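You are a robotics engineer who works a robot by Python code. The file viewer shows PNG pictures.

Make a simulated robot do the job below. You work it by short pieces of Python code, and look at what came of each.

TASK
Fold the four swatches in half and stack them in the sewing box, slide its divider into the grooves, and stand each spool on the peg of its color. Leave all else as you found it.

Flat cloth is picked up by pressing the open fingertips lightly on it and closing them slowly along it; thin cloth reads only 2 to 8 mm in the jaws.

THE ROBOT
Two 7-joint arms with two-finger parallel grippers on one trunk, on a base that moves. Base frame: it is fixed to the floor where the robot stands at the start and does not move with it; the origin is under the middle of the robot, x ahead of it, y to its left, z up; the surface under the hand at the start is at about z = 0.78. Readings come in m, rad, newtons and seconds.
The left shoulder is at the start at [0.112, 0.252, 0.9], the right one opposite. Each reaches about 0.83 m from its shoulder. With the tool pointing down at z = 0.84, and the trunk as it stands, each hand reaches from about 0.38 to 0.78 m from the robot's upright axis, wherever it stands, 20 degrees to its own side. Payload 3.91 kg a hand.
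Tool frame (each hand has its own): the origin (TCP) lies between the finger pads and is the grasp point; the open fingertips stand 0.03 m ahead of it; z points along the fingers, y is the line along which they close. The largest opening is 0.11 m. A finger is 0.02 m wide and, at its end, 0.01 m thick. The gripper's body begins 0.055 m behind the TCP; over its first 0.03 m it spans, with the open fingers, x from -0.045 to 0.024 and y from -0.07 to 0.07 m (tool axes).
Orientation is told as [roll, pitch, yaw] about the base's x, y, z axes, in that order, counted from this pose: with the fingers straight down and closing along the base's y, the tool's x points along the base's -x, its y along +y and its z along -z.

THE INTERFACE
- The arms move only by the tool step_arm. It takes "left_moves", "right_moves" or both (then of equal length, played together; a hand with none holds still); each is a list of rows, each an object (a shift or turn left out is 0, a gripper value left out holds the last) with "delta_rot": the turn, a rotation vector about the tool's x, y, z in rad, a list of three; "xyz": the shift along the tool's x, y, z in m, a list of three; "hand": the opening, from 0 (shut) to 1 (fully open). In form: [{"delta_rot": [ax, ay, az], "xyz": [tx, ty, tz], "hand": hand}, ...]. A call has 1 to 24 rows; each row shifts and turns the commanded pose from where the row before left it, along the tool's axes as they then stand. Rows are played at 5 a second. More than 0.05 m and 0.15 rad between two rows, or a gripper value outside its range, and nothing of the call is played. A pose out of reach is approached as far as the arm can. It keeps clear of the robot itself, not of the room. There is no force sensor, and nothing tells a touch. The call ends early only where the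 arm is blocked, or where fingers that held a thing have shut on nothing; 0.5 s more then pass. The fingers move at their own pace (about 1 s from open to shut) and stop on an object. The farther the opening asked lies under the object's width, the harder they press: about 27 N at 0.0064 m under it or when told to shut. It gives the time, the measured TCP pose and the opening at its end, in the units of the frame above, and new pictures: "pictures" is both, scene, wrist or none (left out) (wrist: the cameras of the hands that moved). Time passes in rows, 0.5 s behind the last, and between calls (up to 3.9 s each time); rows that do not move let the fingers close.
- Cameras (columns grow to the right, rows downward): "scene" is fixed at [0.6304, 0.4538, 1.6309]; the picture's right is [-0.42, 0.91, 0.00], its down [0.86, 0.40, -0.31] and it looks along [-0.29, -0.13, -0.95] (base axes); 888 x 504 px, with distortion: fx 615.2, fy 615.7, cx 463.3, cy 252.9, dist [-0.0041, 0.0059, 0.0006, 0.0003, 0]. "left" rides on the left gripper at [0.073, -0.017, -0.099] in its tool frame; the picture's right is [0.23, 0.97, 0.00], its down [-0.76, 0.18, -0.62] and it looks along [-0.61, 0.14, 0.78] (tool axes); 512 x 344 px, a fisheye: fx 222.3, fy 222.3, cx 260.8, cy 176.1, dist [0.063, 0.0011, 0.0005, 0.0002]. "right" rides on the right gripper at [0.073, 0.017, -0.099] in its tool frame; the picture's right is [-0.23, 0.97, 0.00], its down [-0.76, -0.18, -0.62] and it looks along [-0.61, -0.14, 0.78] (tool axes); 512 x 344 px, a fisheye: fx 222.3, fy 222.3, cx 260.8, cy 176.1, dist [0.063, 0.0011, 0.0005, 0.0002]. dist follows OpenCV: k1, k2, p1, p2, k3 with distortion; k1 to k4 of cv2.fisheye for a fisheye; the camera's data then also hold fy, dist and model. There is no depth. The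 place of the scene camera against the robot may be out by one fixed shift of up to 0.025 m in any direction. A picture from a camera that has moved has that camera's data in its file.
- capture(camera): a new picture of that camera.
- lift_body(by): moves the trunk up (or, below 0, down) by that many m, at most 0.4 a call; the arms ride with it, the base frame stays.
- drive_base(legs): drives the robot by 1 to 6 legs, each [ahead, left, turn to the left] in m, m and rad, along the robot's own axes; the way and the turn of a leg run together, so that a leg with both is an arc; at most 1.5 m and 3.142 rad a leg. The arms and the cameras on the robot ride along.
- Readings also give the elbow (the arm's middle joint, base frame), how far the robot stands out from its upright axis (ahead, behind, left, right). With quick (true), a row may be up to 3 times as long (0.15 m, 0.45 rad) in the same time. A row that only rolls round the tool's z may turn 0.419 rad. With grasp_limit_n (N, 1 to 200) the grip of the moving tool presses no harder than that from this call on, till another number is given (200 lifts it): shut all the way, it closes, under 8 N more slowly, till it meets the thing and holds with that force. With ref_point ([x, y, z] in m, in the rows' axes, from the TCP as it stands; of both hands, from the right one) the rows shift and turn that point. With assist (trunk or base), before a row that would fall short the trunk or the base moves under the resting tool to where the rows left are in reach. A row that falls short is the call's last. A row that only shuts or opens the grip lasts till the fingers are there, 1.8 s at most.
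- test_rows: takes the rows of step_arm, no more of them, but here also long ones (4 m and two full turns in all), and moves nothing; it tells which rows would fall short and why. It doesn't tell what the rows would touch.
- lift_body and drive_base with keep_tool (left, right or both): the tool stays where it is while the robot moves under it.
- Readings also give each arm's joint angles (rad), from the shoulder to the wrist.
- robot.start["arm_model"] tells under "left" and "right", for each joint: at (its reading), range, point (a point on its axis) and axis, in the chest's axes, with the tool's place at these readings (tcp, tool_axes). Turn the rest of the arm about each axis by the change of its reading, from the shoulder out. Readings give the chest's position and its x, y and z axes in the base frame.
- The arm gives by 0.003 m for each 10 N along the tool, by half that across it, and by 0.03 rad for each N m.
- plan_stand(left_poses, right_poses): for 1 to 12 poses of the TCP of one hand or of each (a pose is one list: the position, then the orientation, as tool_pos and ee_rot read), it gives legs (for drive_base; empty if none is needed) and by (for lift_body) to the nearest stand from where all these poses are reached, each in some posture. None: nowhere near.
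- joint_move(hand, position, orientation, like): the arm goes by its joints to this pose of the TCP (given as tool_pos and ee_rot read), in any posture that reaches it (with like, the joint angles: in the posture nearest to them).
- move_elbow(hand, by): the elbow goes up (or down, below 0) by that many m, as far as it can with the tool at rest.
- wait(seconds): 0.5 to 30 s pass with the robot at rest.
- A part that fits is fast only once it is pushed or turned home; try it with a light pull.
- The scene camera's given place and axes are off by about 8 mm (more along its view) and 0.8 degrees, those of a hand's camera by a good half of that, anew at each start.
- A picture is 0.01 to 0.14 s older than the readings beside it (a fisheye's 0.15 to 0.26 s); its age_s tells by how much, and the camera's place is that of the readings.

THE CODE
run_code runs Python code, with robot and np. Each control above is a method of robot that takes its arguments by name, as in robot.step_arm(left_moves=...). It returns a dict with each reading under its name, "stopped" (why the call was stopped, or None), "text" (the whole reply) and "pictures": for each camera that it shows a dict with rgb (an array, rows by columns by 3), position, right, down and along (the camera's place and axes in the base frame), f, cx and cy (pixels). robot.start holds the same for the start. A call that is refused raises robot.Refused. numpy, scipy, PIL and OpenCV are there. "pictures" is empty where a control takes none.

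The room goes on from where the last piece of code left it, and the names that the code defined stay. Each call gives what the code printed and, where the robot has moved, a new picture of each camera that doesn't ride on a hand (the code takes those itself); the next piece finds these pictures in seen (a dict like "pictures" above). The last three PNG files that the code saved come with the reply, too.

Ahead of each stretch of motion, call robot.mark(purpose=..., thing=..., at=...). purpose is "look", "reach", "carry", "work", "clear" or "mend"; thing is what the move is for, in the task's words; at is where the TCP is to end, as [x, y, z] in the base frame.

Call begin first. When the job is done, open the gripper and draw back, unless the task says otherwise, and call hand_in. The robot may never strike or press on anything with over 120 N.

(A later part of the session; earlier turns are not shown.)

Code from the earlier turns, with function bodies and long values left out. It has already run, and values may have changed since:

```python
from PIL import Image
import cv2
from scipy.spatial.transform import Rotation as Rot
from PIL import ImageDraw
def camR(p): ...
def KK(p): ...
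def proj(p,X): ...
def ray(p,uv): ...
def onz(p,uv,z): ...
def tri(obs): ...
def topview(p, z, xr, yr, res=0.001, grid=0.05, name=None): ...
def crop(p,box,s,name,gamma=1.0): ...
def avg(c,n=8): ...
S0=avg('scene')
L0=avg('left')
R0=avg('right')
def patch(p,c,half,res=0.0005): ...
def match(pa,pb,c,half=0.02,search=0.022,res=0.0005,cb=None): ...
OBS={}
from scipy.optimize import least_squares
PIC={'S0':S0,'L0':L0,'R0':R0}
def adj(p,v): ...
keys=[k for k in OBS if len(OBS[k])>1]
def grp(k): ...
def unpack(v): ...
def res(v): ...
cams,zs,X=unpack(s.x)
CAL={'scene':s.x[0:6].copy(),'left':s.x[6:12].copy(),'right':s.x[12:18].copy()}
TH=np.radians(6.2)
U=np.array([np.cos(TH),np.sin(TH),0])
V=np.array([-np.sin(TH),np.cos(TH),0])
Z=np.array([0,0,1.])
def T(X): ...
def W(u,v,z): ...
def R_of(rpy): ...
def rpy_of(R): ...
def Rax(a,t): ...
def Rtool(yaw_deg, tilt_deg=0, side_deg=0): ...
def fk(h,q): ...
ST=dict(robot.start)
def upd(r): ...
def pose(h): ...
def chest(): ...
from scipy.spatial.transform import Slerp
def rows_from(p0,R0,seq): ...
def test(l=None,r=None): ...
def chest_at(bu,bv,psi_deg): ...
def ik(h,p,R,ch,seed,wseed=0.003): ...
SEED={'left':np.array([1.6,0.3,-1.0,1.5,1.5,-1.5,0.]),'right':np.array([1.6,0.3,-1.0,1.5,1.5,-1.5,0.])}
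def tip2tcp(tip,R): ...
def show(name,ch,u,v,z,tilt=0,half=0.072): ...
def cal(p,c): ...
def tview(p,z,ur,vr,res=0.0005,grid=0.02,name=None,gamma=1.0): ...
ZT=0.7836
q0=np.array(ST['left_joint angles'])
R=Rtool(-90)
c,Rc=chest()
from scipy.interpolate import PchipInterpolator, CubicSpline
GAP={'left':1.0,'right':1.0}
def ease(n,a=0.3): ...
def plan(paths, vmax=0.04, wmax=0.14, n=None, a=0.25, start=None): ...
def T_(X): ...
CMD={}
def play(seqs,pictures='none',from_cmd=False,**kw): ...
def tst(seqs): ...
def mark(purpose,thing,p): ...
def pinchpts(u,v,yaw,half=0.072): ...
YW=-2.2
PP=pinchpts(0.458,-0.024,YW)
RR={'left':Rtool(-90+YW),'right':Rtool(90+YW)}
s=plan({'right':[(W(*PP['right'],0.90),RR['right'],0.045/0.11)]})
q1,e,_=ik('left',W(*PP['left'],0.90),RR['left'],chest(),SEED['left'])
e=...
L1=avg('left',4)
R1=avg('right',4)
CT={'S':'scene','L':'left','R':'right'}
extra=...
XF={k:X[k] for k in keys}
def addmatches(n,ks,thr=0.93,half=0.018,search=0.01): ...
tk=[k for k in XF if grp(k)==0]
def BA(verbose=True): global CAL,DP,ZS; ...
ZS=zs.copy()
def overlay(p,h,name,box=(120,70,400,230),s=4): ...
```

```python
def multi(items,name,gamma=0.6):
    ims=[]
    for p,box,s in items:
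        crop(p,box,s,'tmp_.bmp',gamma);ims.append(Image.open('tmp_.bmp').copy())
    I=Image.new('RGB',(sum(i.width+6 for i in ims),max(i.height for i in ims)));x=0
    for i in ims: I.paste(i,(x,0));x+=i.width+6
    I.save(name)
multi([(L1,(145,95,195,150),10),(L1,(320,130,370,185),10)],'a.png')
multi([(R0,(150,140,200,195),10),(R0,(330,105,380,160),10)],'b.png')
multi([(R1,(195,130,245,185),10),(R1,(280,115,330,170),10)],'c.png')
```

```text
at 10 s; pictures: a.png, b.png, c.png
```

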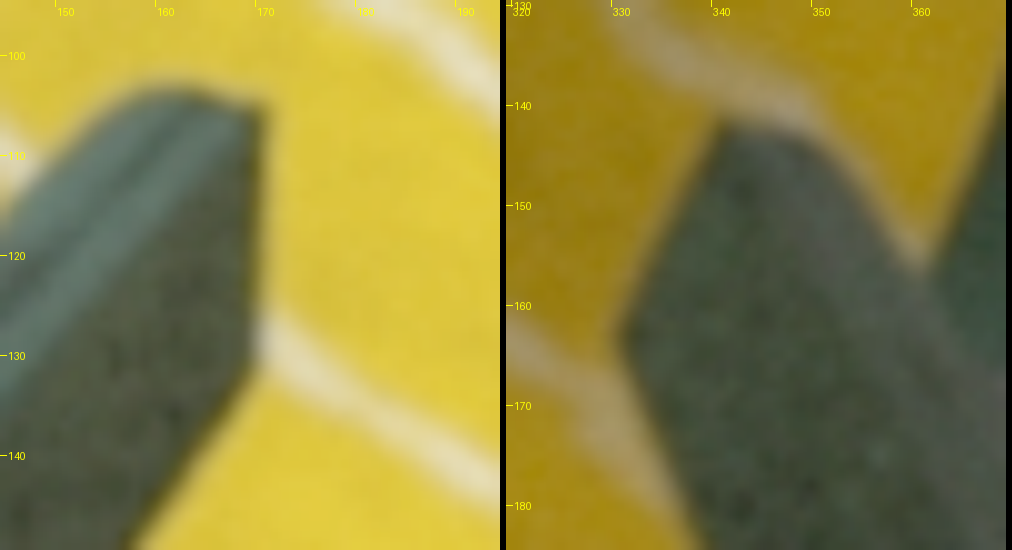

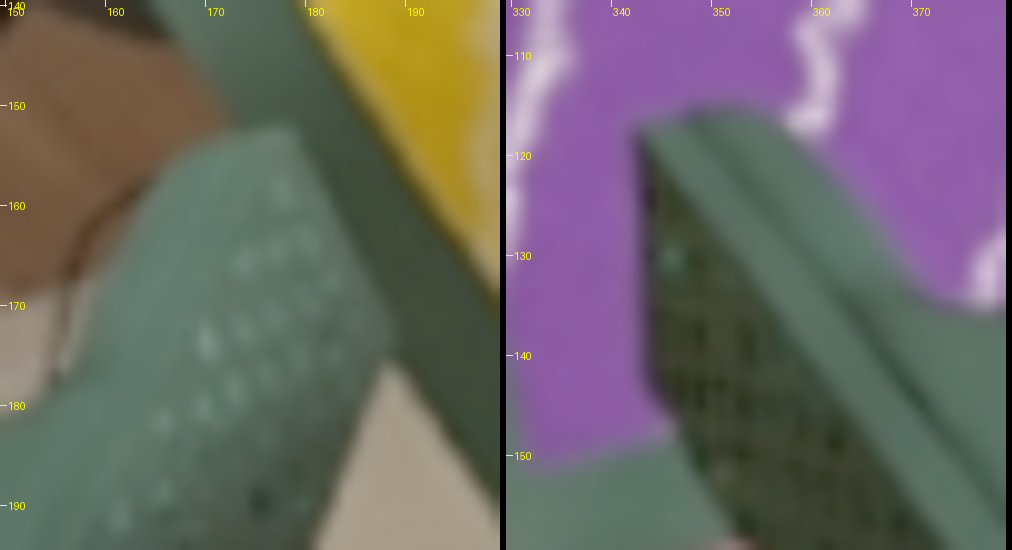

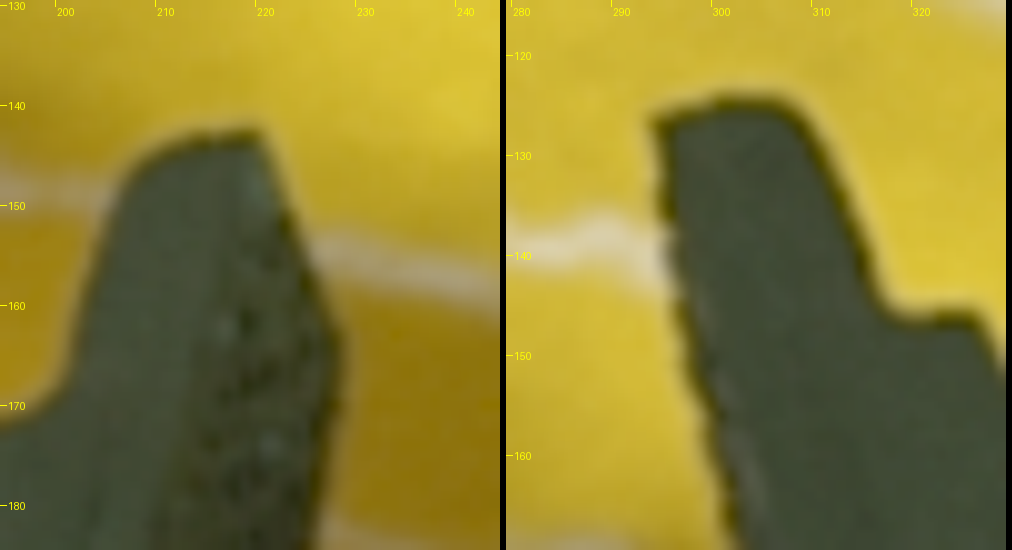

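```python
def toolcam(p,pos,R):
    q=dict(p);q['position']=R.T@(p['position']-pos)
    for k in('right','down','along'): q[k]=R.T@p[k]
    return q
TC={'left':toolcam(L1,*pose('left')),'right':toolcam(R1,*pose('right'))}
print({h:(TC[h]['position'].round(4),TC[h]['along'].round(4)) for h in TC})
print(toolcam(L0,np.array(robot.start['left_tool_pos']),R_of(robot.start['left_ee_rot']))['position'])
FING=[('left',0.11,1,-1,(171.0,104.8)),('left',0.11,-1,-1,(170.0,131.5)),('left',0.11,1,1,(341.0,141.0)),('left',0.11,-1,1,(330.3,163.5)),
('right',0.11,1,-1,(178.5,152.0)),('right',0.11,-1,-1,(189.0,173.5)),('right',0.11,1,1,(342.0,116.8)),('right',0.11,-1,1,(343.0,143.0)),
('right',0.0465,1,-1,(220.7,142.3)),('right',0.0465,-1,-1,(229.0,165)),('right',0.0465,1,1,(293.6,125.8))]
ZPRIOR=[(0.78,0.01)]
def BA():
    global CAL,ZS,FP
    ks=[k for k in OBS if len(OBS[k])>1 and k in XF];hp=[n for n in PIC if n[0]!='S']
    o=24+6*len(hp)
    def un(v):
        cm={}
        for n in PIC:
            i='SLR'.index(n[0]);d=v[6*i:6*i+6]
            if n in hp: j=24+6*hp.index(n);d=d+v[j:j+6]
            cm[n]=adj(PIC[n],d)
        return cm,np.c_[v[o:].reshape(-1,2),[v[18+grp(k)] for k in ks]]
    idx={n:[i for i,k in enumerate(ks) if n in OBS[k]] for n in PIC}
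    uvs={n:np.array([OBS[ks[i]][n] for i in idx[n]]) for n in PIC}
    def f(v):
        cm,XX=un(v);r=[((proj(cm[n],XX[idx[n]])-uvs[n])/0.45).ravel() for n in PIC if idx[n]]
        r+=[v[0:3]/0.015,v[3:6]/0.009,v[6:9]/0.004,v[9:12]/0.007,v[12:15]/0.004,v[15:18]/0.007,[(v[18]-a)/b for a,b in ZPRIOR],(v[24:o].reshape(-1,6)/np.array([.0018]*3+[.004]*3)).ravel(),v[21:24]/np.array([.0007,.001,.0005])]
        tc={'left':adj(TC['left'],v[6:12]),'right':adj(TC['right'],v[12:18])}
        for h,g,sx,sy,uv in FING: r.append((proj(tc[h],[sx*(.01+v[21]),sy*(g/2+v[22]),.03+v[23]])[0]-uv)/0.6)
        return np.concatenate(r)
    v0=np.r_[CAL['scene'],CAL['left'],CAL['right'],ZS,np.zeros(3+6*len(hp)),np.concatenate([XF[k][:2] for k in ks])]
    s=least_squares(f,v0,loss='soft_l1',x_scale=0.003);cm,XX=un(s.x)
    CAL={c:s.x[6*i:6*i+6].copy() for i,c in enumerate(['scene','left','right'])};ZS=s.x[18:21].copy();FP=s.x[21:24]
    for k,x in zip(ks,XX): XF[k]=x
    sd=np.sqrt(np.diag(np.linalg.inv(s.jac.T@s.jac)))
    print(s.x[:18].reshape(3,6).round(4),ZS.round(4),sd[18:21].round(4),'finger',FP.round(4),'rms',np.sqrt(np.mean(s.fun**2)).round(2),'fres',s.fun[-2*len(FING):].round(1))
    for j,n in enumerate(hp): print(n,(T_(cm[n]['position']-cal(PIC[n],CT[n[0]])['position'])*1000).round(1),end=' ')
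    print()
    return cm
CM=BA()
for k in['y_nr','y_nl','y_fr','y_fl','p_nr','p_fl','k_nl','b_nr','b_nl']: print(k,T(XF[k]))
```

```text
{'left': (array([ 0.0723, -0.0168, -0.0992]), array([-0.6063,  0.1423,  0.7823])), 'right': (array([ 0.0739,  0.016 , -0.0994]), array([-0.6071, -0.1418,  0.7818]))}
[ 0.07255997 -0.01794446 -0.09931152]
[[ 0.005   0.0072  0.0182 -0.0032 -0.0045 -0.0084]
 [ 0.0023  0.0044  0.0063  0.0019  0.0024  0.0005]
 [ 0.0018 -0.001   0.0015  0.0057  0.0008  0.0051]] [0.7837 0.7901 0.8227] [0.0022 0.0023 0.0024] finger [-0.0004  0.0012 -0.    ] rms 0.45 fres [-0.   0.4  0.6  1.   0.1 -0.7 -0.4 -0.4 -0.5  0.1  0.3 -0.3  0.3  0.6
  0.2 -0.3 -0.8 -0.7  0.3 -0.1  0.1  0.5]
L0 [-0.8 -0.1  0.8] R0 [ 2.9 -0.8 -0.8] L1 [-1.8  1.8  1.8] R1 [ 0.2 -0.7 -1.3] 
y_nr [ 0.3281 -0.1123  0.7837]
y_nl [0.3366 0.0872 0.7837]
y_fr [ 0.5854 -0.122   0.7837]
y_fl [0.5923 0.0771 0.7837]
p_nr [0.331  0.1079 0.7837]
p_fl [0.5899 0.3048 0.7837]
k_nl [0.6147 0.3074 0.7837]
b_nr [0.5145 0.3477 0.7901]
b_nl [0.5146 0.601  0.7901]
at 10 s; pictures: none, as the robot has not moved
```

```python
TC['left']['position']=np.array([0.073,-0.017,-0.099]);TC['right']['position']=np.array([0.073,0.017,-0.099])
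CM=BA();ZT=ZS[0]
PP=pinchpts(0.4615,-0.020,-2.1)
H=('left','right');g=0.045/0.11
mark('reach','yellow swatch',W(*PP['left'],ZT+0.03))
s=plan({h:[(W(*PP[h],ZT+0.055),RR[h],g),(W(*PP[h],ZT+0.034),RR[h],g)] for h in H},vmax=0.016)
for h in H: s[h]+=[(W(*PP[h],ZT+0.03+d),RR[h],g) for d in(0.002,0.0,-0.0015)]
print(tst(s));r=play(s)
L2=avg('left',3);R2=avg('right',3)
multi([(L2,(60,0,460,260),2),(R2,(60,0,460,260),2)],'a.png',0.8)
```

```text
[[ 0.0047  0.0077  0.0166 -0.0032 -0.0046 -0.0083]
 [ 0.0024  0.0051  0.0066  0.002   0.0023  0.0006]
 [ 0.0007 -0.0012  0.0008  0.0058  0.0005  0.0051]] [0.7832 0.7897 0.8225] [0.0024 0.0024 0.0025] finger [-0.0004  0.0012 -0.    ] rms 0.46 fres [-0.   0.4  0.6  1.   0.1 -0.7 -0.4 -0.4 -0.5  0.1  0.3 -0.3  0.3  0.6
  0.2 -0.3 -0.8 -0.7  0.3 -0.1  0.   0.5]
L0 [-1.1 -0.3  1. ] R0 [ 4.  -0.8 -0.9] L1 [-1.5  1.8  1.7] R1 [-0.2 -1.1 -1.5] 
every row is in reach
left rows 9 at [0.4637 0.0521 0.8113] err mm [-0.4  0.2 -0.4] rot [ 0.005  0.    -0.004] gap 0.0451 q [2.147, 0.538, -1.723, 1.951, 1.515, -1.435, -0.087]
right rows 9 at [ 0.4597 -0.0918  0.8149] err mm [0.8 0.2 3.2] rot [ 0.    -0.005  0.001] gap 0.0441 q [2.002, 0.365, -1.538, 1.81, 1.429, -1.583, -0.201]
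at 12 s; pictures: scene, a.png
```

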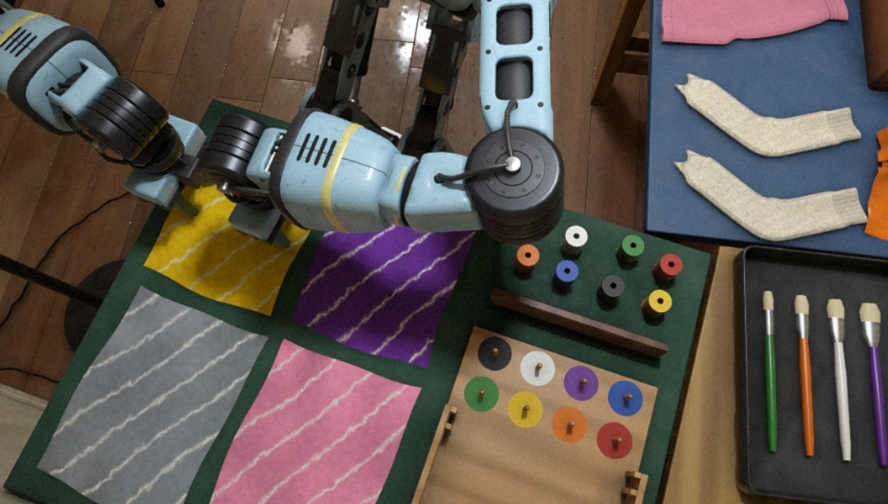

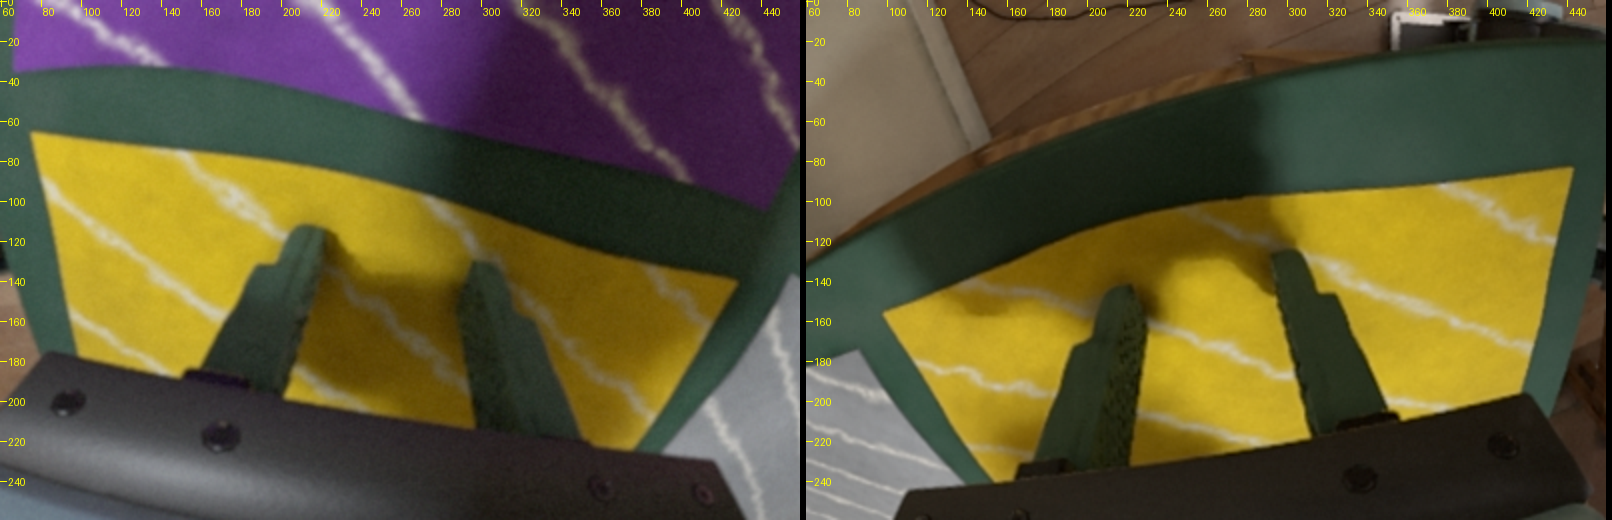

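```python
PIC.update({'L2':L2,'R2':R2})
for n in['L2','R2']: addmatches(n,tk,thr=0.9,half=0.014)
CM=BA()
for n,h in(('L2','left'),('R2','right')):
    c=CM[n];tc=cal(TC[h],h);Rt=camR(c)@camR(tc).T;pt=c['position']-Rt@tc['position']
    print(h,'true TCP',T(pt),'tips above cloth mm',[round(((pt+Rt@np.array([0,sy*.0225,.03]))[2]-ZS[0])*1000,1) for sy in(-1,1)],'told',T(pose(h)[0]))
for k in['y_nr','y_nl','y_fr','y_fl']: print(k,T(XF[k]))
```

```text
L2 y_nl 1.00 [ 4.5 -0.5]; y_fl 0.98 [-2.9  0.8]; p_nr 1.00 [ 4.5 -0.5]; g_nl 0.96 [-3.4  0.9]; k_nr 0.99 [-2.5  0.3]; s3 0.99 [3.  0.2]; s5 0.91 [-0.4  0.6]; s9 1.00 [-5.9  1.1]; s15 0.92 [0.6 0.4]; s16 0.99 [-0.9  1.1]; s17 1.00 [4.5 0. ]; s21 0.99 [-4.6  3.5]; s22 0.99 [-3.9  0.9]; s23 0.99 [-1.5  0.2]; s25 1.00 [ 3.4 -0.9]
R2 y_fr 0.99 [3.7 2.1]; g_nr 0.98 [5.4 3.4]; s8 0.98 [-1.3  1.7]; s11 0.98 [5.  4.5]; y_nr 0.99 [3.1 1.2]; s13 0.99 [-1.3  1.7]; s14 0.97 [0.3 2.5]; s18 0.99 [3.9 3.1]; s19 1.00 [6.7 6.3]; s20 0.99 [5.9 3.4]; s24 0.99 [3.1 1.2]
[[ 0.0038  0.008   0.0165 -0.0023 -0.0033 -0.0088]
 [ 0.0022  0.005   0.0065  0.0012  0.0029  0.0014]
 [-0.0002 -0.0009  0.0011  0.0083  0.0056  0.0073]] [0.7834 0.7901 0.8228] [0.0018 0.0019 0.0021] finger [-0.0004  0.0011 -0.    ] rms 0.6 fres [ 0.2  0.5  0.9  1.1 -0.  -0.8 -0.5 -0.6 -0.7  0.3  0.1  0.1  0.4  0.4
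  0.3 -0.6 -0.7 -0.7  0.4  0.   0.2  0.4]
L0 [-1.4 -0.3  1.2] R0 [ 3.7 -0.5 -1. ] L1 [-1.9  1.7  1.7] R1 [-0.2 -0.8 -2.2] L2 [-1.7  1.   3.5] R2 [ 2.8 -0.7 -1.8] 
left true TCP [0.462  0.0523 0.8152] tips above cloth mm [np.float64(1.8), np.float64(1.8)] told [0.4637 0.0521 0.8113]
right true TCP [ 0.4617 -0.0938  0.8131] tips above cloth mm [np.float64(-0.4), np.float64(-0.1)] told [ 0.4597 -0.0918  0.8149]
y_nr [ 0.3282 -0.1133  0.7834]
y_nl [0.3365 0.0862 0.7834]
y_fr [ 0.5858 -0.1227  0.7834]
y_fl [0.5927 0.0763 0.7834]
at 12 s; pictures: none, as the robot has not moved
```

```python
def row(z=0,g=None,x=0,y=0):
    d={'xyz':[float(x),float(y),float(z)],'delta_rot':[0,0,0]}
    if g is not None: d['hand']=float(g)
    return d
mark('work','yellow swatch',W(*PP['left'],ZT+0.03))
gs=[0.040,0.035,0.030,0.025,0.020,0.015,0.010,0.0,0.0]
lm=[row(0.002),row(0.002),row(0)]+[row(0,x/0.11) for x in gs]
rm=[row(0.0003),row(0.0002),row(0)]+[row(0,x/0.11) for x in gs]
r=upd(robot.step_arm(left_moves=lm,right_moves=rm));GAP={'left':0.,'right':0.}
CMD['left']=(CMD['left'][0]-0.004*Z,CMD['left'][1]);CMD['right']=(CMD['right'][0]-0.0005*Z,CMD['right'][1])
print(r['text'])
for h in H: print(T(pose(h)[0]),T(CMD[h][0]))
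def look(name='a.png',box=(40,0,480,260),s=2,gamma=0.8,n=3):
    global LL,RRp
    LL=avg('left',n);RRp=avg('right',n);multi([(LL,box,s),(RRp,box,s)],name,gamma)
look()
```

```text
clock: 20.2
left_tool_pos: [0.4556, 0.1018, 0.8089]
left_ee_rot: [0.003, 0.005, -1.504]
left_finger_gap: 0.0023
left_joint angles: [2.143, 0.536, -1.723, 1.951, 1.506, -1.435, -0.084]
left_elbow: [0.38, 0.396, 1.0442]
right_tool_pos: [0.4669, -0.0411, 0.815]
right_ee_rot: [-0.001, 0.004, 1.639]
right_finger_gap: 0.0025
right_joint angles: [2.002, 0.361, -1.538, 1.805, 1.433, -1.588, -0.199]
right_elbow: [0.398, -0.3412, 1.0041]
left joints allow a turn about the tool's z of: [2.793, -3.142]
right joints allow a turn about the tool's z of: [3.316, -2.793]
trunk travel left (down, up): [-0.313, 0.202]
robot x, y, heading: [0.001, 0.0019, -0.002]
stands out: [0.53, 0.31, 0.46, 0.4]
chest position: [0.0615, -0.0001, 1.0607]
chest axes: [[0.8391, 0.0, -0.5439], [0.0, 1.0, 0.0], [0.5439, 0.0, 0.8391]]
[0.4639 0.052  0.8089] [0.4641 0.052  0.8077]
[ 0.4597 -0.0913  0.815 ] [ 0.4589 -0.092   0.8112]
at 20 s; pictures: scene, a.png
```

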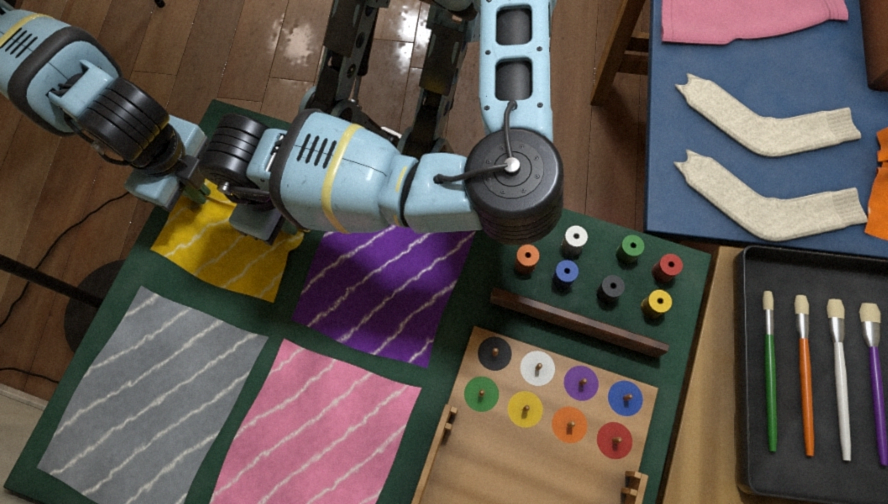

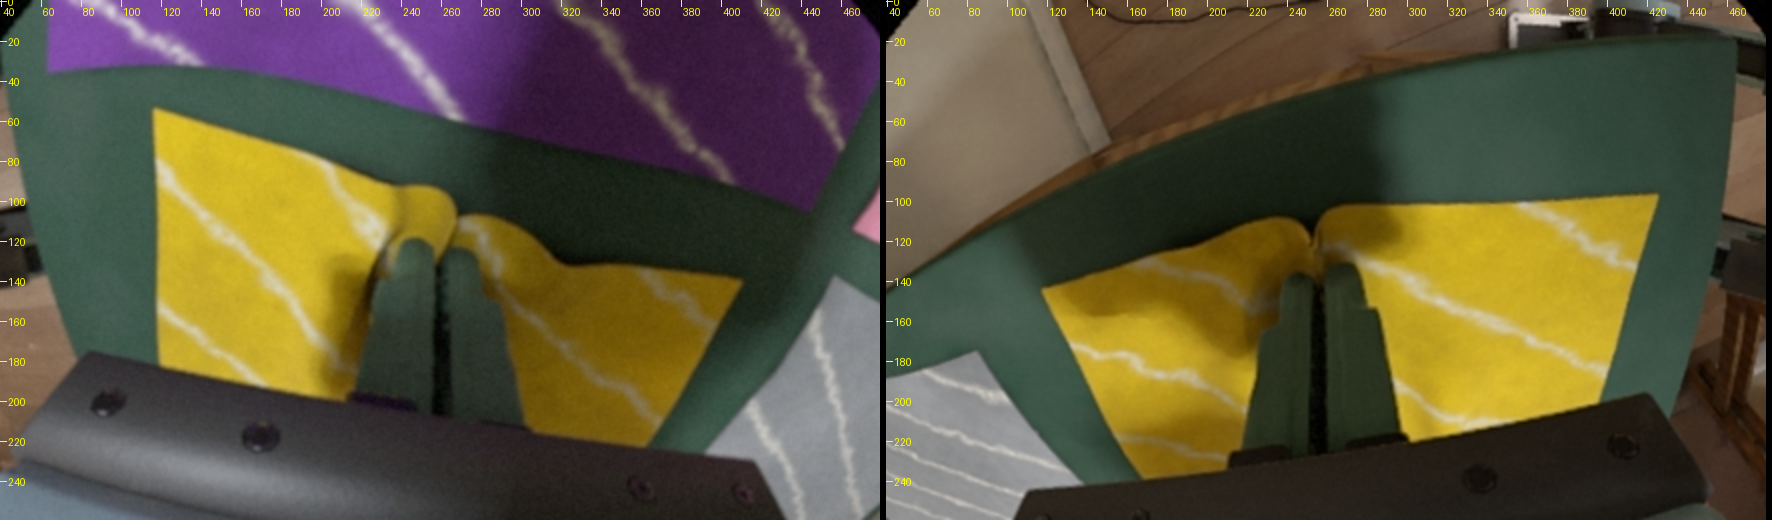

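```python
multi([(LL,(190,70,330,190),6),(RRp,(190,70,330,190),6)],'a.png',0.7)
dl=CM['L2']['position']-cal(L2,'left')['position'];dr=CM['R2']['position']-cal(R2,'right')['position']
def sh(p,d): q=dict(p);q['position']=p['position']+d;return q
tview(sh(cal(LL,'left'),dl),ZT,(0.31,0.61),(-0.05,0.12),0.0004,name='b.png')
tview(sh(cal(RRp,'right'),dr),ZT,(0.31,0.61),(-0.15,0.02),0.0004,name='c.png')
I=Image.new('RGB',(860,750));I.paste(Image.open('c.png'),(0,0));I.paste(Image.open('b.png'),(430,0));I.save('b.png')
import os;os.remove('c.png')
```

```text
at 20 s; pictures: a.png, b.png
```

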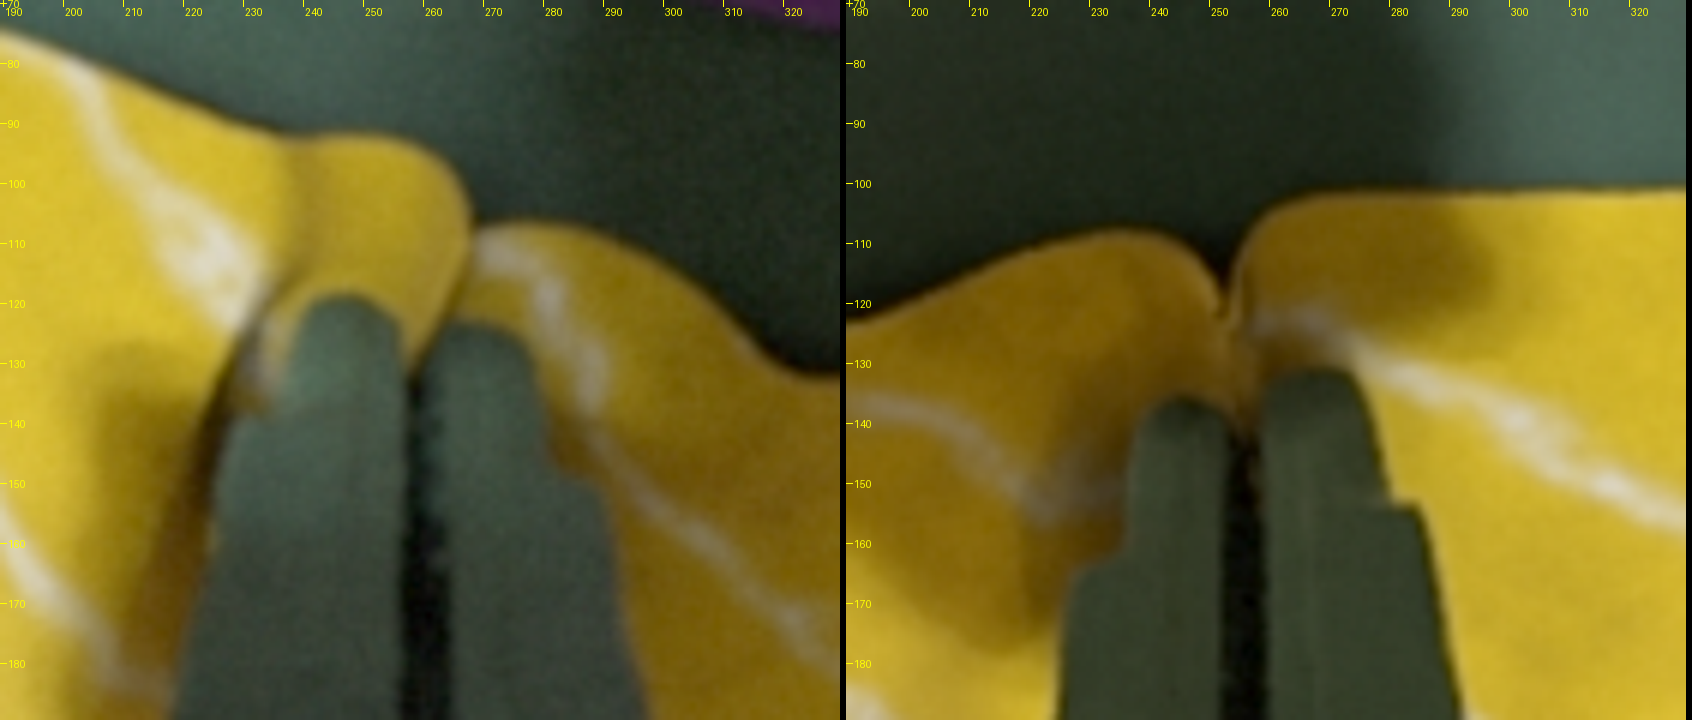

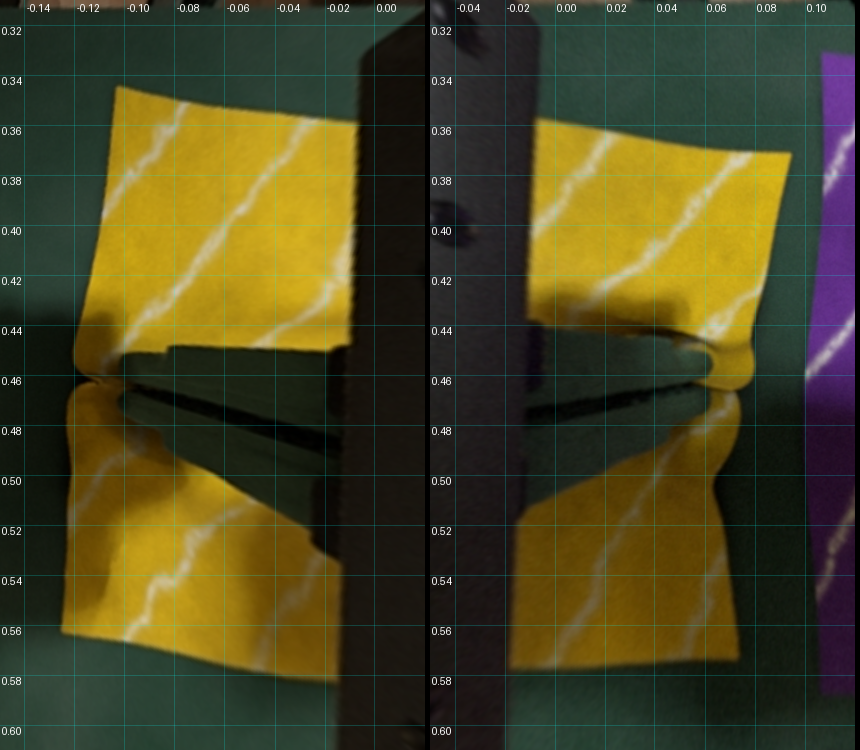

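```python
mark('work','yellow swatch',W(*PP['left'],0.995))
s=plan({h:[(CMD[h][0]+Z*0.187,CMD[h][1],None)] for h in H},vmax=0.022,start=CMD)
for h in H: s[h]=[(p,R,None) for p,R,g in s[h]]
r=play(s,from_cmd=True)
look();S=avg('scene',2);cS=cal(S,'scene')
print('blue edge',onz(cS,[(645,230),(648,120),(650,2)],0.785).round(3),'leg foot',onz(cS,[(592,102),(603,105)],0).round(3))
c=CM['R2'];print('toe',onz(c,[(352,8),(352,25),(390,8)],0.02).round(3),'table leg',T(onz(c,[(278,27),(283,35)],0.0)))
crop(R2,(250,0,512,100),6,'b.png',0.6)
```

```text
left rows 9 at [0.4641 0.0514 0.9948] err mm [-0.1 -0.6  0.1] rot [ 0.     0.    -0.003] gap 0.0023 q [2.442, 0.527, -1.517, 1.874, 1.878, -1.686, -0.133]
right rows 9 at [ 0.4592 -0.0913  0.9982] err mm [ 0.4  0.6 -0. ] rot [-0.007  0.002  0.001] gap 0.0023 q [2.365, 0.335, -1.422, 1.721, 1.813, -1.761, -0.216]
blue edge [[ 0.243  0.563  0.785]
 [ 0.073  0.506  0.785]
 [-0.135  0.434  0.785]] leg foot [[-0.443  0.378  0.   ]
 [-0.447  0.412  0.   ]]
toe [[ 0.101 -0.15   0.02 ]
 [ 0.104 -0.085  0.02 ]
 [-0.06  -0.154  0.02 ]] table leg [[ 0.3715 -0.1389  0.    ]
 [ 0.3604 -0.1048  0.    ]]
at 24 s; pictures: scene, a.png, b.png
```

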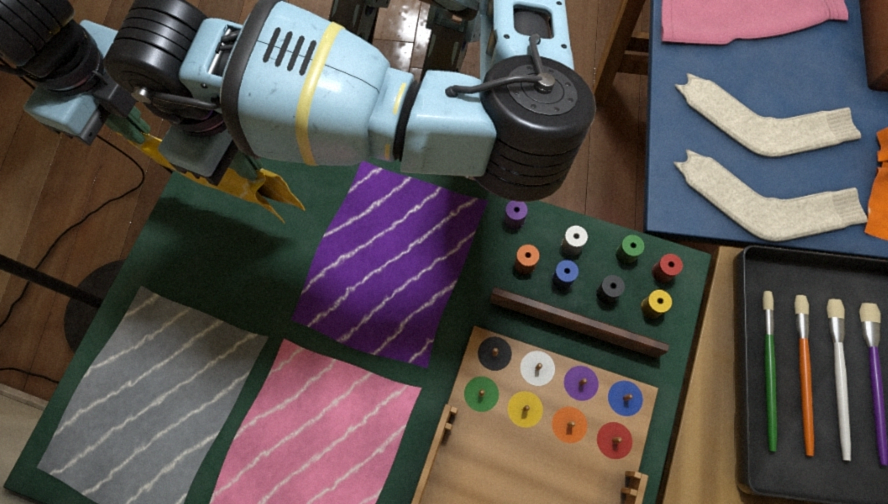

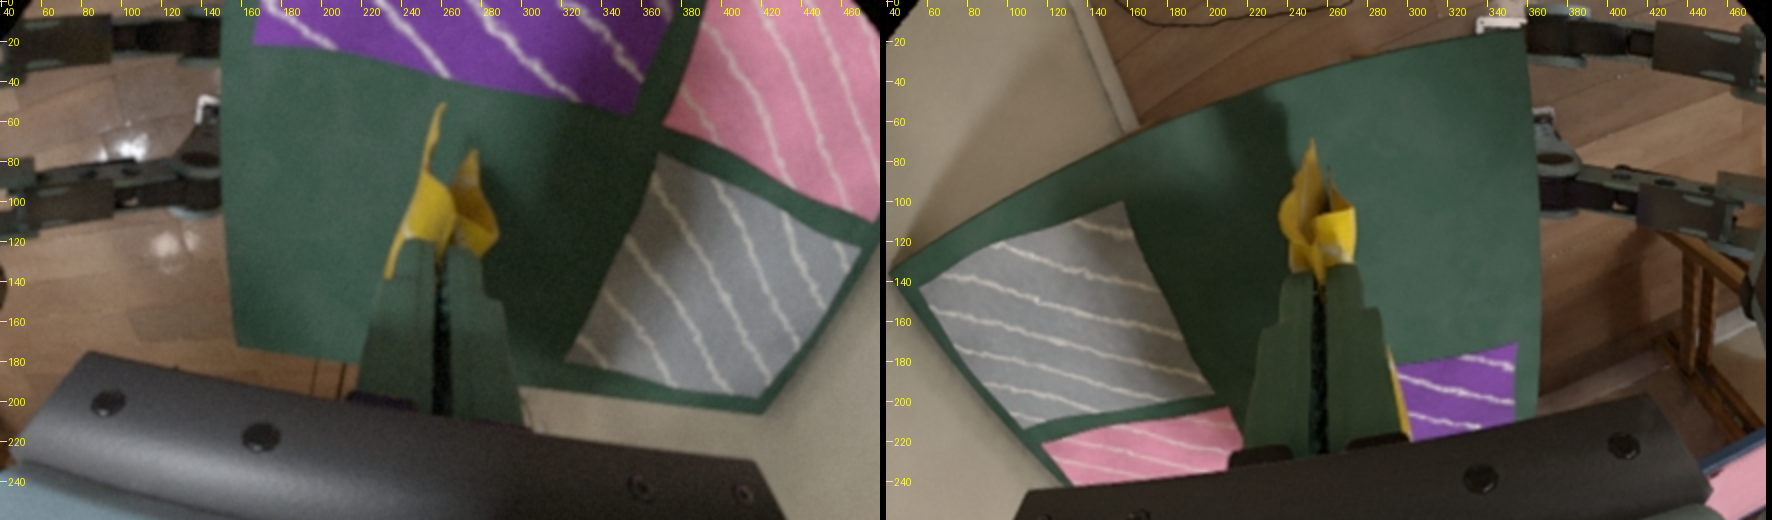

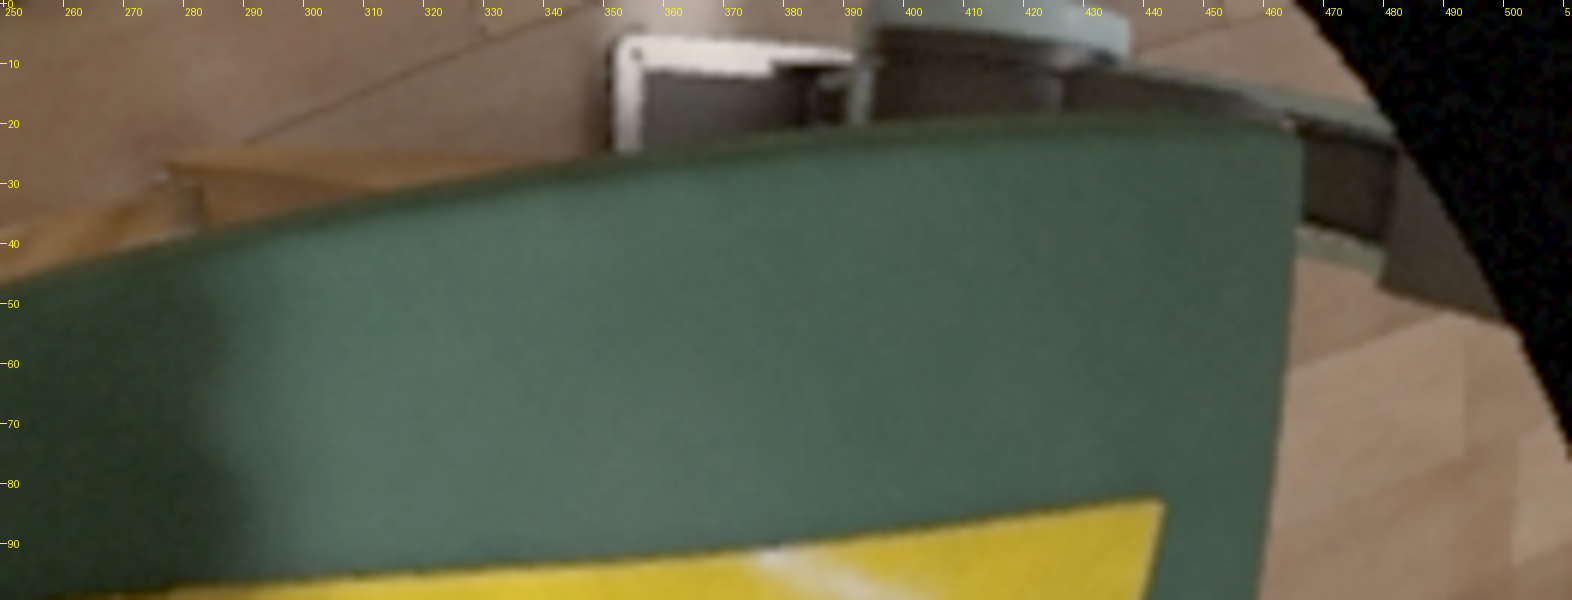

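```python
multi([(S,(90,90,330,240),4),(LL,(210,35,310,150),5),],'a.png',0.7)
for B in[(0.13,0.2,7),(0.13,0.19,10)]:
    ch=chest_at(*B);print(B)
    show('hi',ch,0.79,0.474,0.965,35);show('touch',ch,0.79,0.474,0.90,35);show('end',ch,0.68,0.474,0.80,20);show('purple',ch,0.46,0.205,0.783);show('purple up',ch,0.46,0.205,0.96);show('pink',ch,0.742,0.205,0.783);show('pink up',ch,0.742,0.205,0.90)
```

```text
(0.13, 0.2, 7)
hi left [ 2.17  0.77 -1.31  1.53  1.21 -1.35 -0.94] err 0.0000 elbow [0.41 0.7  1.06] d 0.503
hi right [ 2.34 -0.33 -1.55  0.71  1.16 -1.44 -0.39] err 0.0001 elbow [0.52 0.13 1.11] d 0.621
touch left [ 2.03  0.79 -1.29  1.58  1.11 -1.27 -0.9 ] err 0.0000 elbow [0.4  0.7  1.02] d 0.494
touch right [ 2.21 -0.3  -1.56  0.79  1.04 -1.4  -0.31] err 0.0000 elbow [0.53 0.12 1.07] d 0.614
end left [ 1.95  0.94 -1.43  1.83  1.21 -1.33 -0.78] err 0.0000 elbow [0.36 0.74 1.01] d 0.437
end right [ 2.09 -0.22 -1.63  1.11  1.19 -1.47 -0.08] err 0.0000 elbow [0.54 0.1  1.03] d 0.575
purple left [ 2.17  0.34 -1.74  2.22  1.49 -1.43  0.2 ] err 0.0000 elbow [0.49 0.58 1.05] d 0.339
purple right [ 2.16  0.57 -1.75  2.42  1.44 -1.45  0.4 ] err 0.0000 elbow [ 0.55 -0.16  1.04] d 0.284
purple up left [ 2.49  0.36 -1.45  2.14  1.97 -1.6   0.11] err 0.0000 elbow [0.47 0.58 1.16] d 0.361
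purple up right [ 2.5   0.59 -1.41  2.32  2.02 -1.62  0.32] err 0.0000 elbow [ 0.53 -0.17  1.15] d 0.310
pink left [ 2.11  0.03 -1.65  0.97  1.58 -1.48 -0.75] err 0.0000 elbow [0.51 0.48 1.03] d 0.595
pink right [ 2.13  0.44 -1.67  1.37  1.57 -1.46 -0.52] err 0.0000 elbow [ 0.56 -0.12  1.04] d 0.533
pink up left [ 2.34  0.02 -1.69  0.94  1.79 -1.59 -0.77] err 0.0000 elbow [0.51 0.48 1.11] d 0.597
pink up right [ 2.37  0.43 -1.71  1.35  1.78 -1.57 -0.54] err 0.0000 elbow [ 0.56 -0.12  1.11] d 0.536
(0.13, 0.19, 10)
hi left [ 2.14  0.68 -1.26  1.46  1.19 -1.36 -0.99] err 0.0000 elbow [0.4  0.68 1.05] d 0.517
hi right [ 2.34 -0.27 -1.55  0.78  1.15 -1.47 -0.34] err 0.0000 elbow [0.53 0.12 1.11] d 0.615
touch left [ 2.03  0.71 -1.29  1.5   1.12 -1.26 -0.95] err 0.0000 elbow [0.4  0.69 1.02] d 0.509
touch right [ 2.22 -0.24 -1.57  0.85  1.04 -1.42 -0.27] err 0.0000 elbow [0.54 0.12 1.07] d 0.608
end left [ 1.96  0.87 -1.44  1.77  1.22 -1.32 -0.83] err 0.0000 elbow [0.35 0.72 1.01] d 0.452
end right [ 2.11 -0.18 -1.65  1.15  1.21 -1.47 -0.04] err 0.0000 elbow [0.55 0.1  1.03] d 0.570
purple left [ 2.17  0.31 -1.74  2.19  1.49 -1.42  0.14] err 0.0000 elbow [0.47 0.58 1.05] d 0.346
purple right [ 2.16  0.59 -1.76  2.44  1.44 -1.45  0.46] err 0.0000 elbow [ 0.57 -0.15  1.04] d 0.277
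purple up left [ 2.49  0.33 -1.45  2.11  1.97 -1.6   0.06] err 0.0000 elbow [0.45 0.58 1.16] d 0.368
purple up right [ 2.5   0.61 -1.41  2.35  2.03 -1.62  0.38] err 0.0000 elbow [ 0.55 -0.16  1.15] d 0.304
pink left [ 2.1  -0.05 -1.64  0.88  1.58 -1.49 -0.82] err 0.0000 elbow [0.5  0.46 1.03] d 0.605
pink right [ 2.13  0.51 -1.67  1.43  1.57 -1.46 -0.47] err 0.0000 elbow [ 0.58 -0.12  1.04] d 0.523
pink up left [ 2.33 -0.06 -1.68  0.85  1.79 -1.6  -0.84] err 0.0000 elbow [0.49 0.46 1.1 ] d 0.608
pink up right [ 2.37  0.5  -1.71  1.41  1.77 -1.58 -0.5 ] err 0.0000 elbow [ 0.57 -0.12  1.11] d 0.526
at 24 s; pictures: a.png
```

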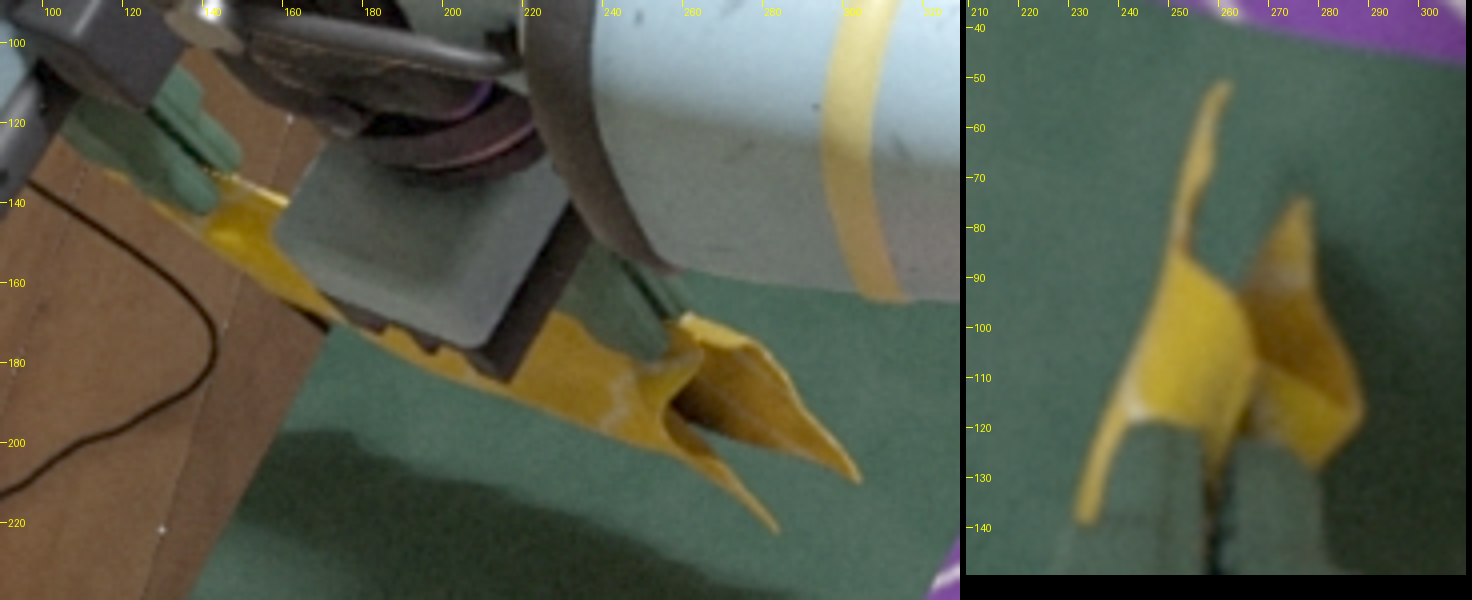

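```python
cl=sh(cal(LL,'left'),dl*0.7)
for a,b in(((304,209.5),(261.5,51)),((284,222.5),(277,74.5))):
    Xx,e=tri([(cS,a),(cl,b)]);print(T(Xx),e)
def leg_to(bu,bv,psi):
    x,y,th=ST['robot x, y, heading'];t=W(bu,bv,0);dth=TH+np.radians(psi)-th
    d=np.array([[np.cos(th),np.sin(th)],[-np.sin(th),np.cos(th)]])@(t[:2]-np.array([x,y]))
    A=np.eye(2) if abs(dth)<1e-4 else np.array([[np.sin(dth),-(1-np.cos(dth))],[1-np.cos(dth),np.sin(dth)]])/dth
    ab=np.linalg.solve(A,d);return [float(ab[0]),float(ab[1]),float(dth)]
def base():
    x,y,th=ST['robot x, y, heading'];return np.r_[T([x,y,0])[:2],round(np.degrees(th-TH),1)]
print(leg_to(0.135,0.205,8))
```

```text
[0.4587 0.092  0.8708] [array([-0.4,  0.1]), array([-0.3, -0.5])]
[0.4798 0.0692 0.8569] [array([-0.2,  0. ]), array([-0.1, -0.3])]
[0.1371313784181143, 0.2017535729697513, 0.2498367537831948]
at 24 s; pictures: none, as the robot has not moved
```

```python
mark('carry','yellow swatch',W(0.68,0.546,0.83))
t0=ST['clock']
r=upd(robot.drive_base(legs=[leg_to(0.135,0.205,8)]));print(r['text'],base(),ST['clock']-t0)
for h in H: print(T(pose(h)[0]))
look()
```

```text
clock: 26.8
left_tool_pos: [0.5276, 0.4251, 0.9941]
left_ee_rot: [-0.002, 0.0, -1.26]
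left_finger_gap: 0.0023
left_joint angles: [2.44, 0.527, -1.517, 1.874, 1.878, -1.684, -0.133]
left_elbow: [0.371, 0.687, 1.14]
right_tool_pos: [0.5721, 0.2896, 0.9978]
right_ee_rot: [0.003, 0.007, 1.885]
right_finger_gap: 0.0023
right_joint angles: [2.363, 0.335, -1.422, 1.723, 1.812, -1.761, -0.216]
right_elbow: [0.5733, -0.0118, 1.1249]
trunk travel left (down, up): [-0.313, 0.201]
robot x, y, heading: [0.1101, 0.2187, 0.239]
stands out: [0.53, 0.31, 0.46, 0.4]
chest position: [0.1698, 0.2319, 1.0618]
chest axes: [[0.8144, 0.2028, -0.5437], [-0.2418, 0.9703, -0.0002], [0.5276, 0.1317, 0.8393]] [0.1331 0.2055 7.5   ] 4.300000000000001
[0.5704 0.3656 0.9941]
[0.6    0.2261 0.9978]
at 29 s; pictures: scene, a.png
```

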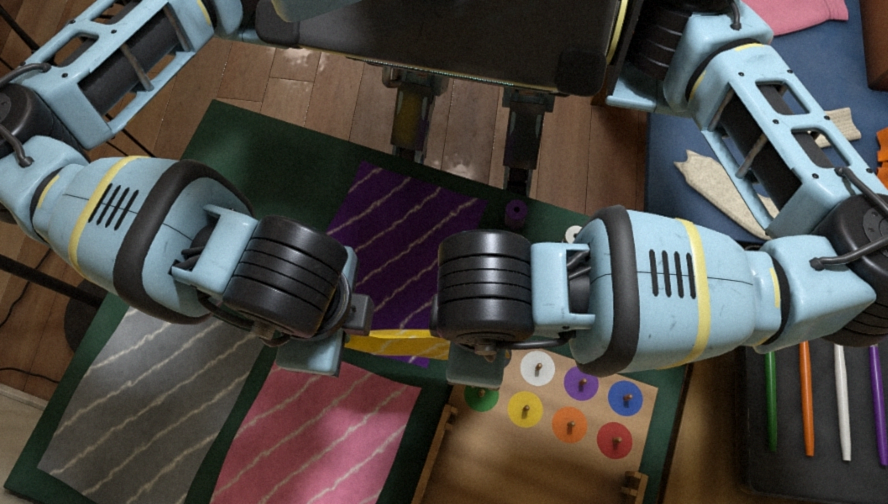

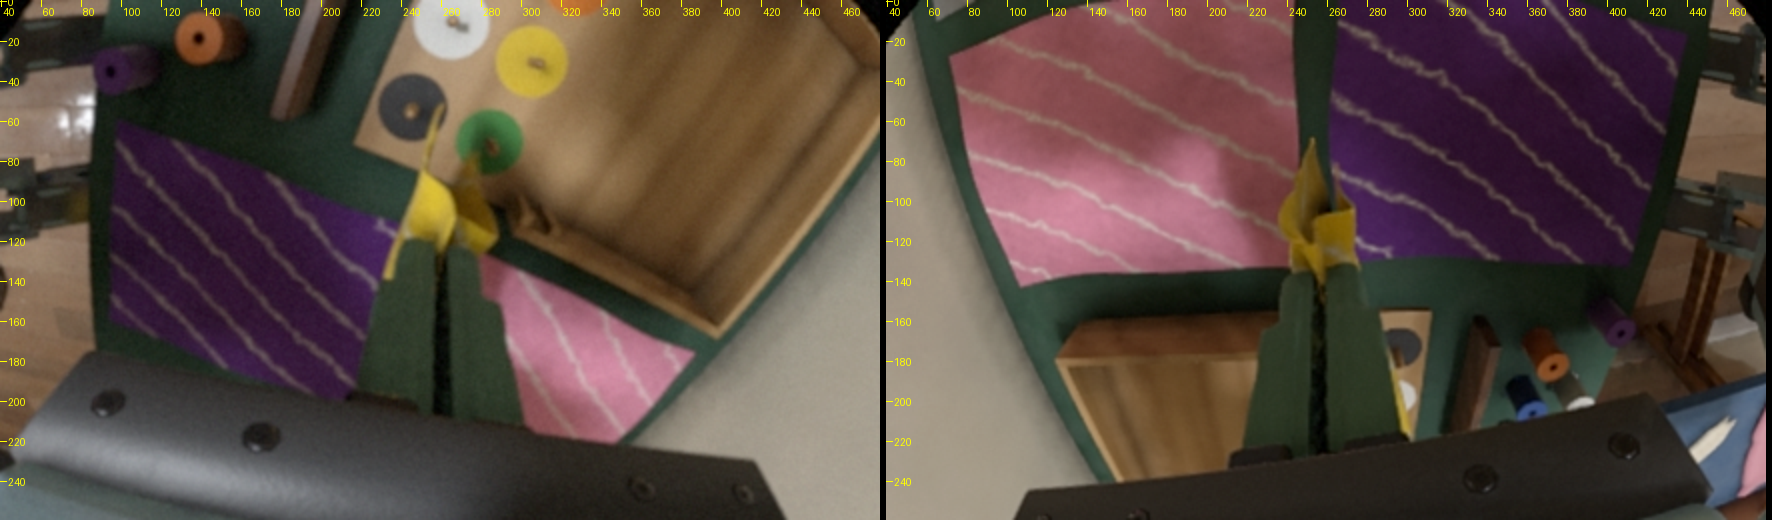

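```python
L3,R3=LL,RRp
tview(cal(L3,'left'),ZS[1]+0.047,(0.48,0.86),(0.30,0.64),0.0004,name='a.png',gamma=0.7)
tview(cal(L3,'left'),ZS[1],(0.30,0.86),(0.1,0.64),0.0006,name='b.png',gamma=0.7)
tview(cal(R3,'right'),ZS[0],(0.30,0.90),(0.05,0.5),0.0006,name='c.png',gamma=0.7)
for k in['b_nr','b_nl','d_black','d_green','d_yellow','p_nr','p_nl','p_fr','p_fl','k_nr','k_nl']: print(k,T(XF[k]))
```

```text
b_nr [0.5147 0.3476 0.7901]
b_nl [0.5148 0.6014 0.7901]
d_black [0.5412 0.3841 0.7901]
d_green [0.5965 0.3843 0.7901]
d_yellow [0.5966 0.4435 0.7901]
p_nr [0.3309 0.1075 0.7834]
Traceback (most recent call last):
  File "code23", line 6, in <module>
    for k in['b_nr','b_nl','d_black','d_green','d_yellow','p_nr','p_nl','p_fr','p_fl','k_nr','k_nl']: print(k,T(XF[k]))
                                                                                                                ~~^^^
KeyError: 'p_nl'
at 29 s; pictures: a.png, b.png, c.png
```

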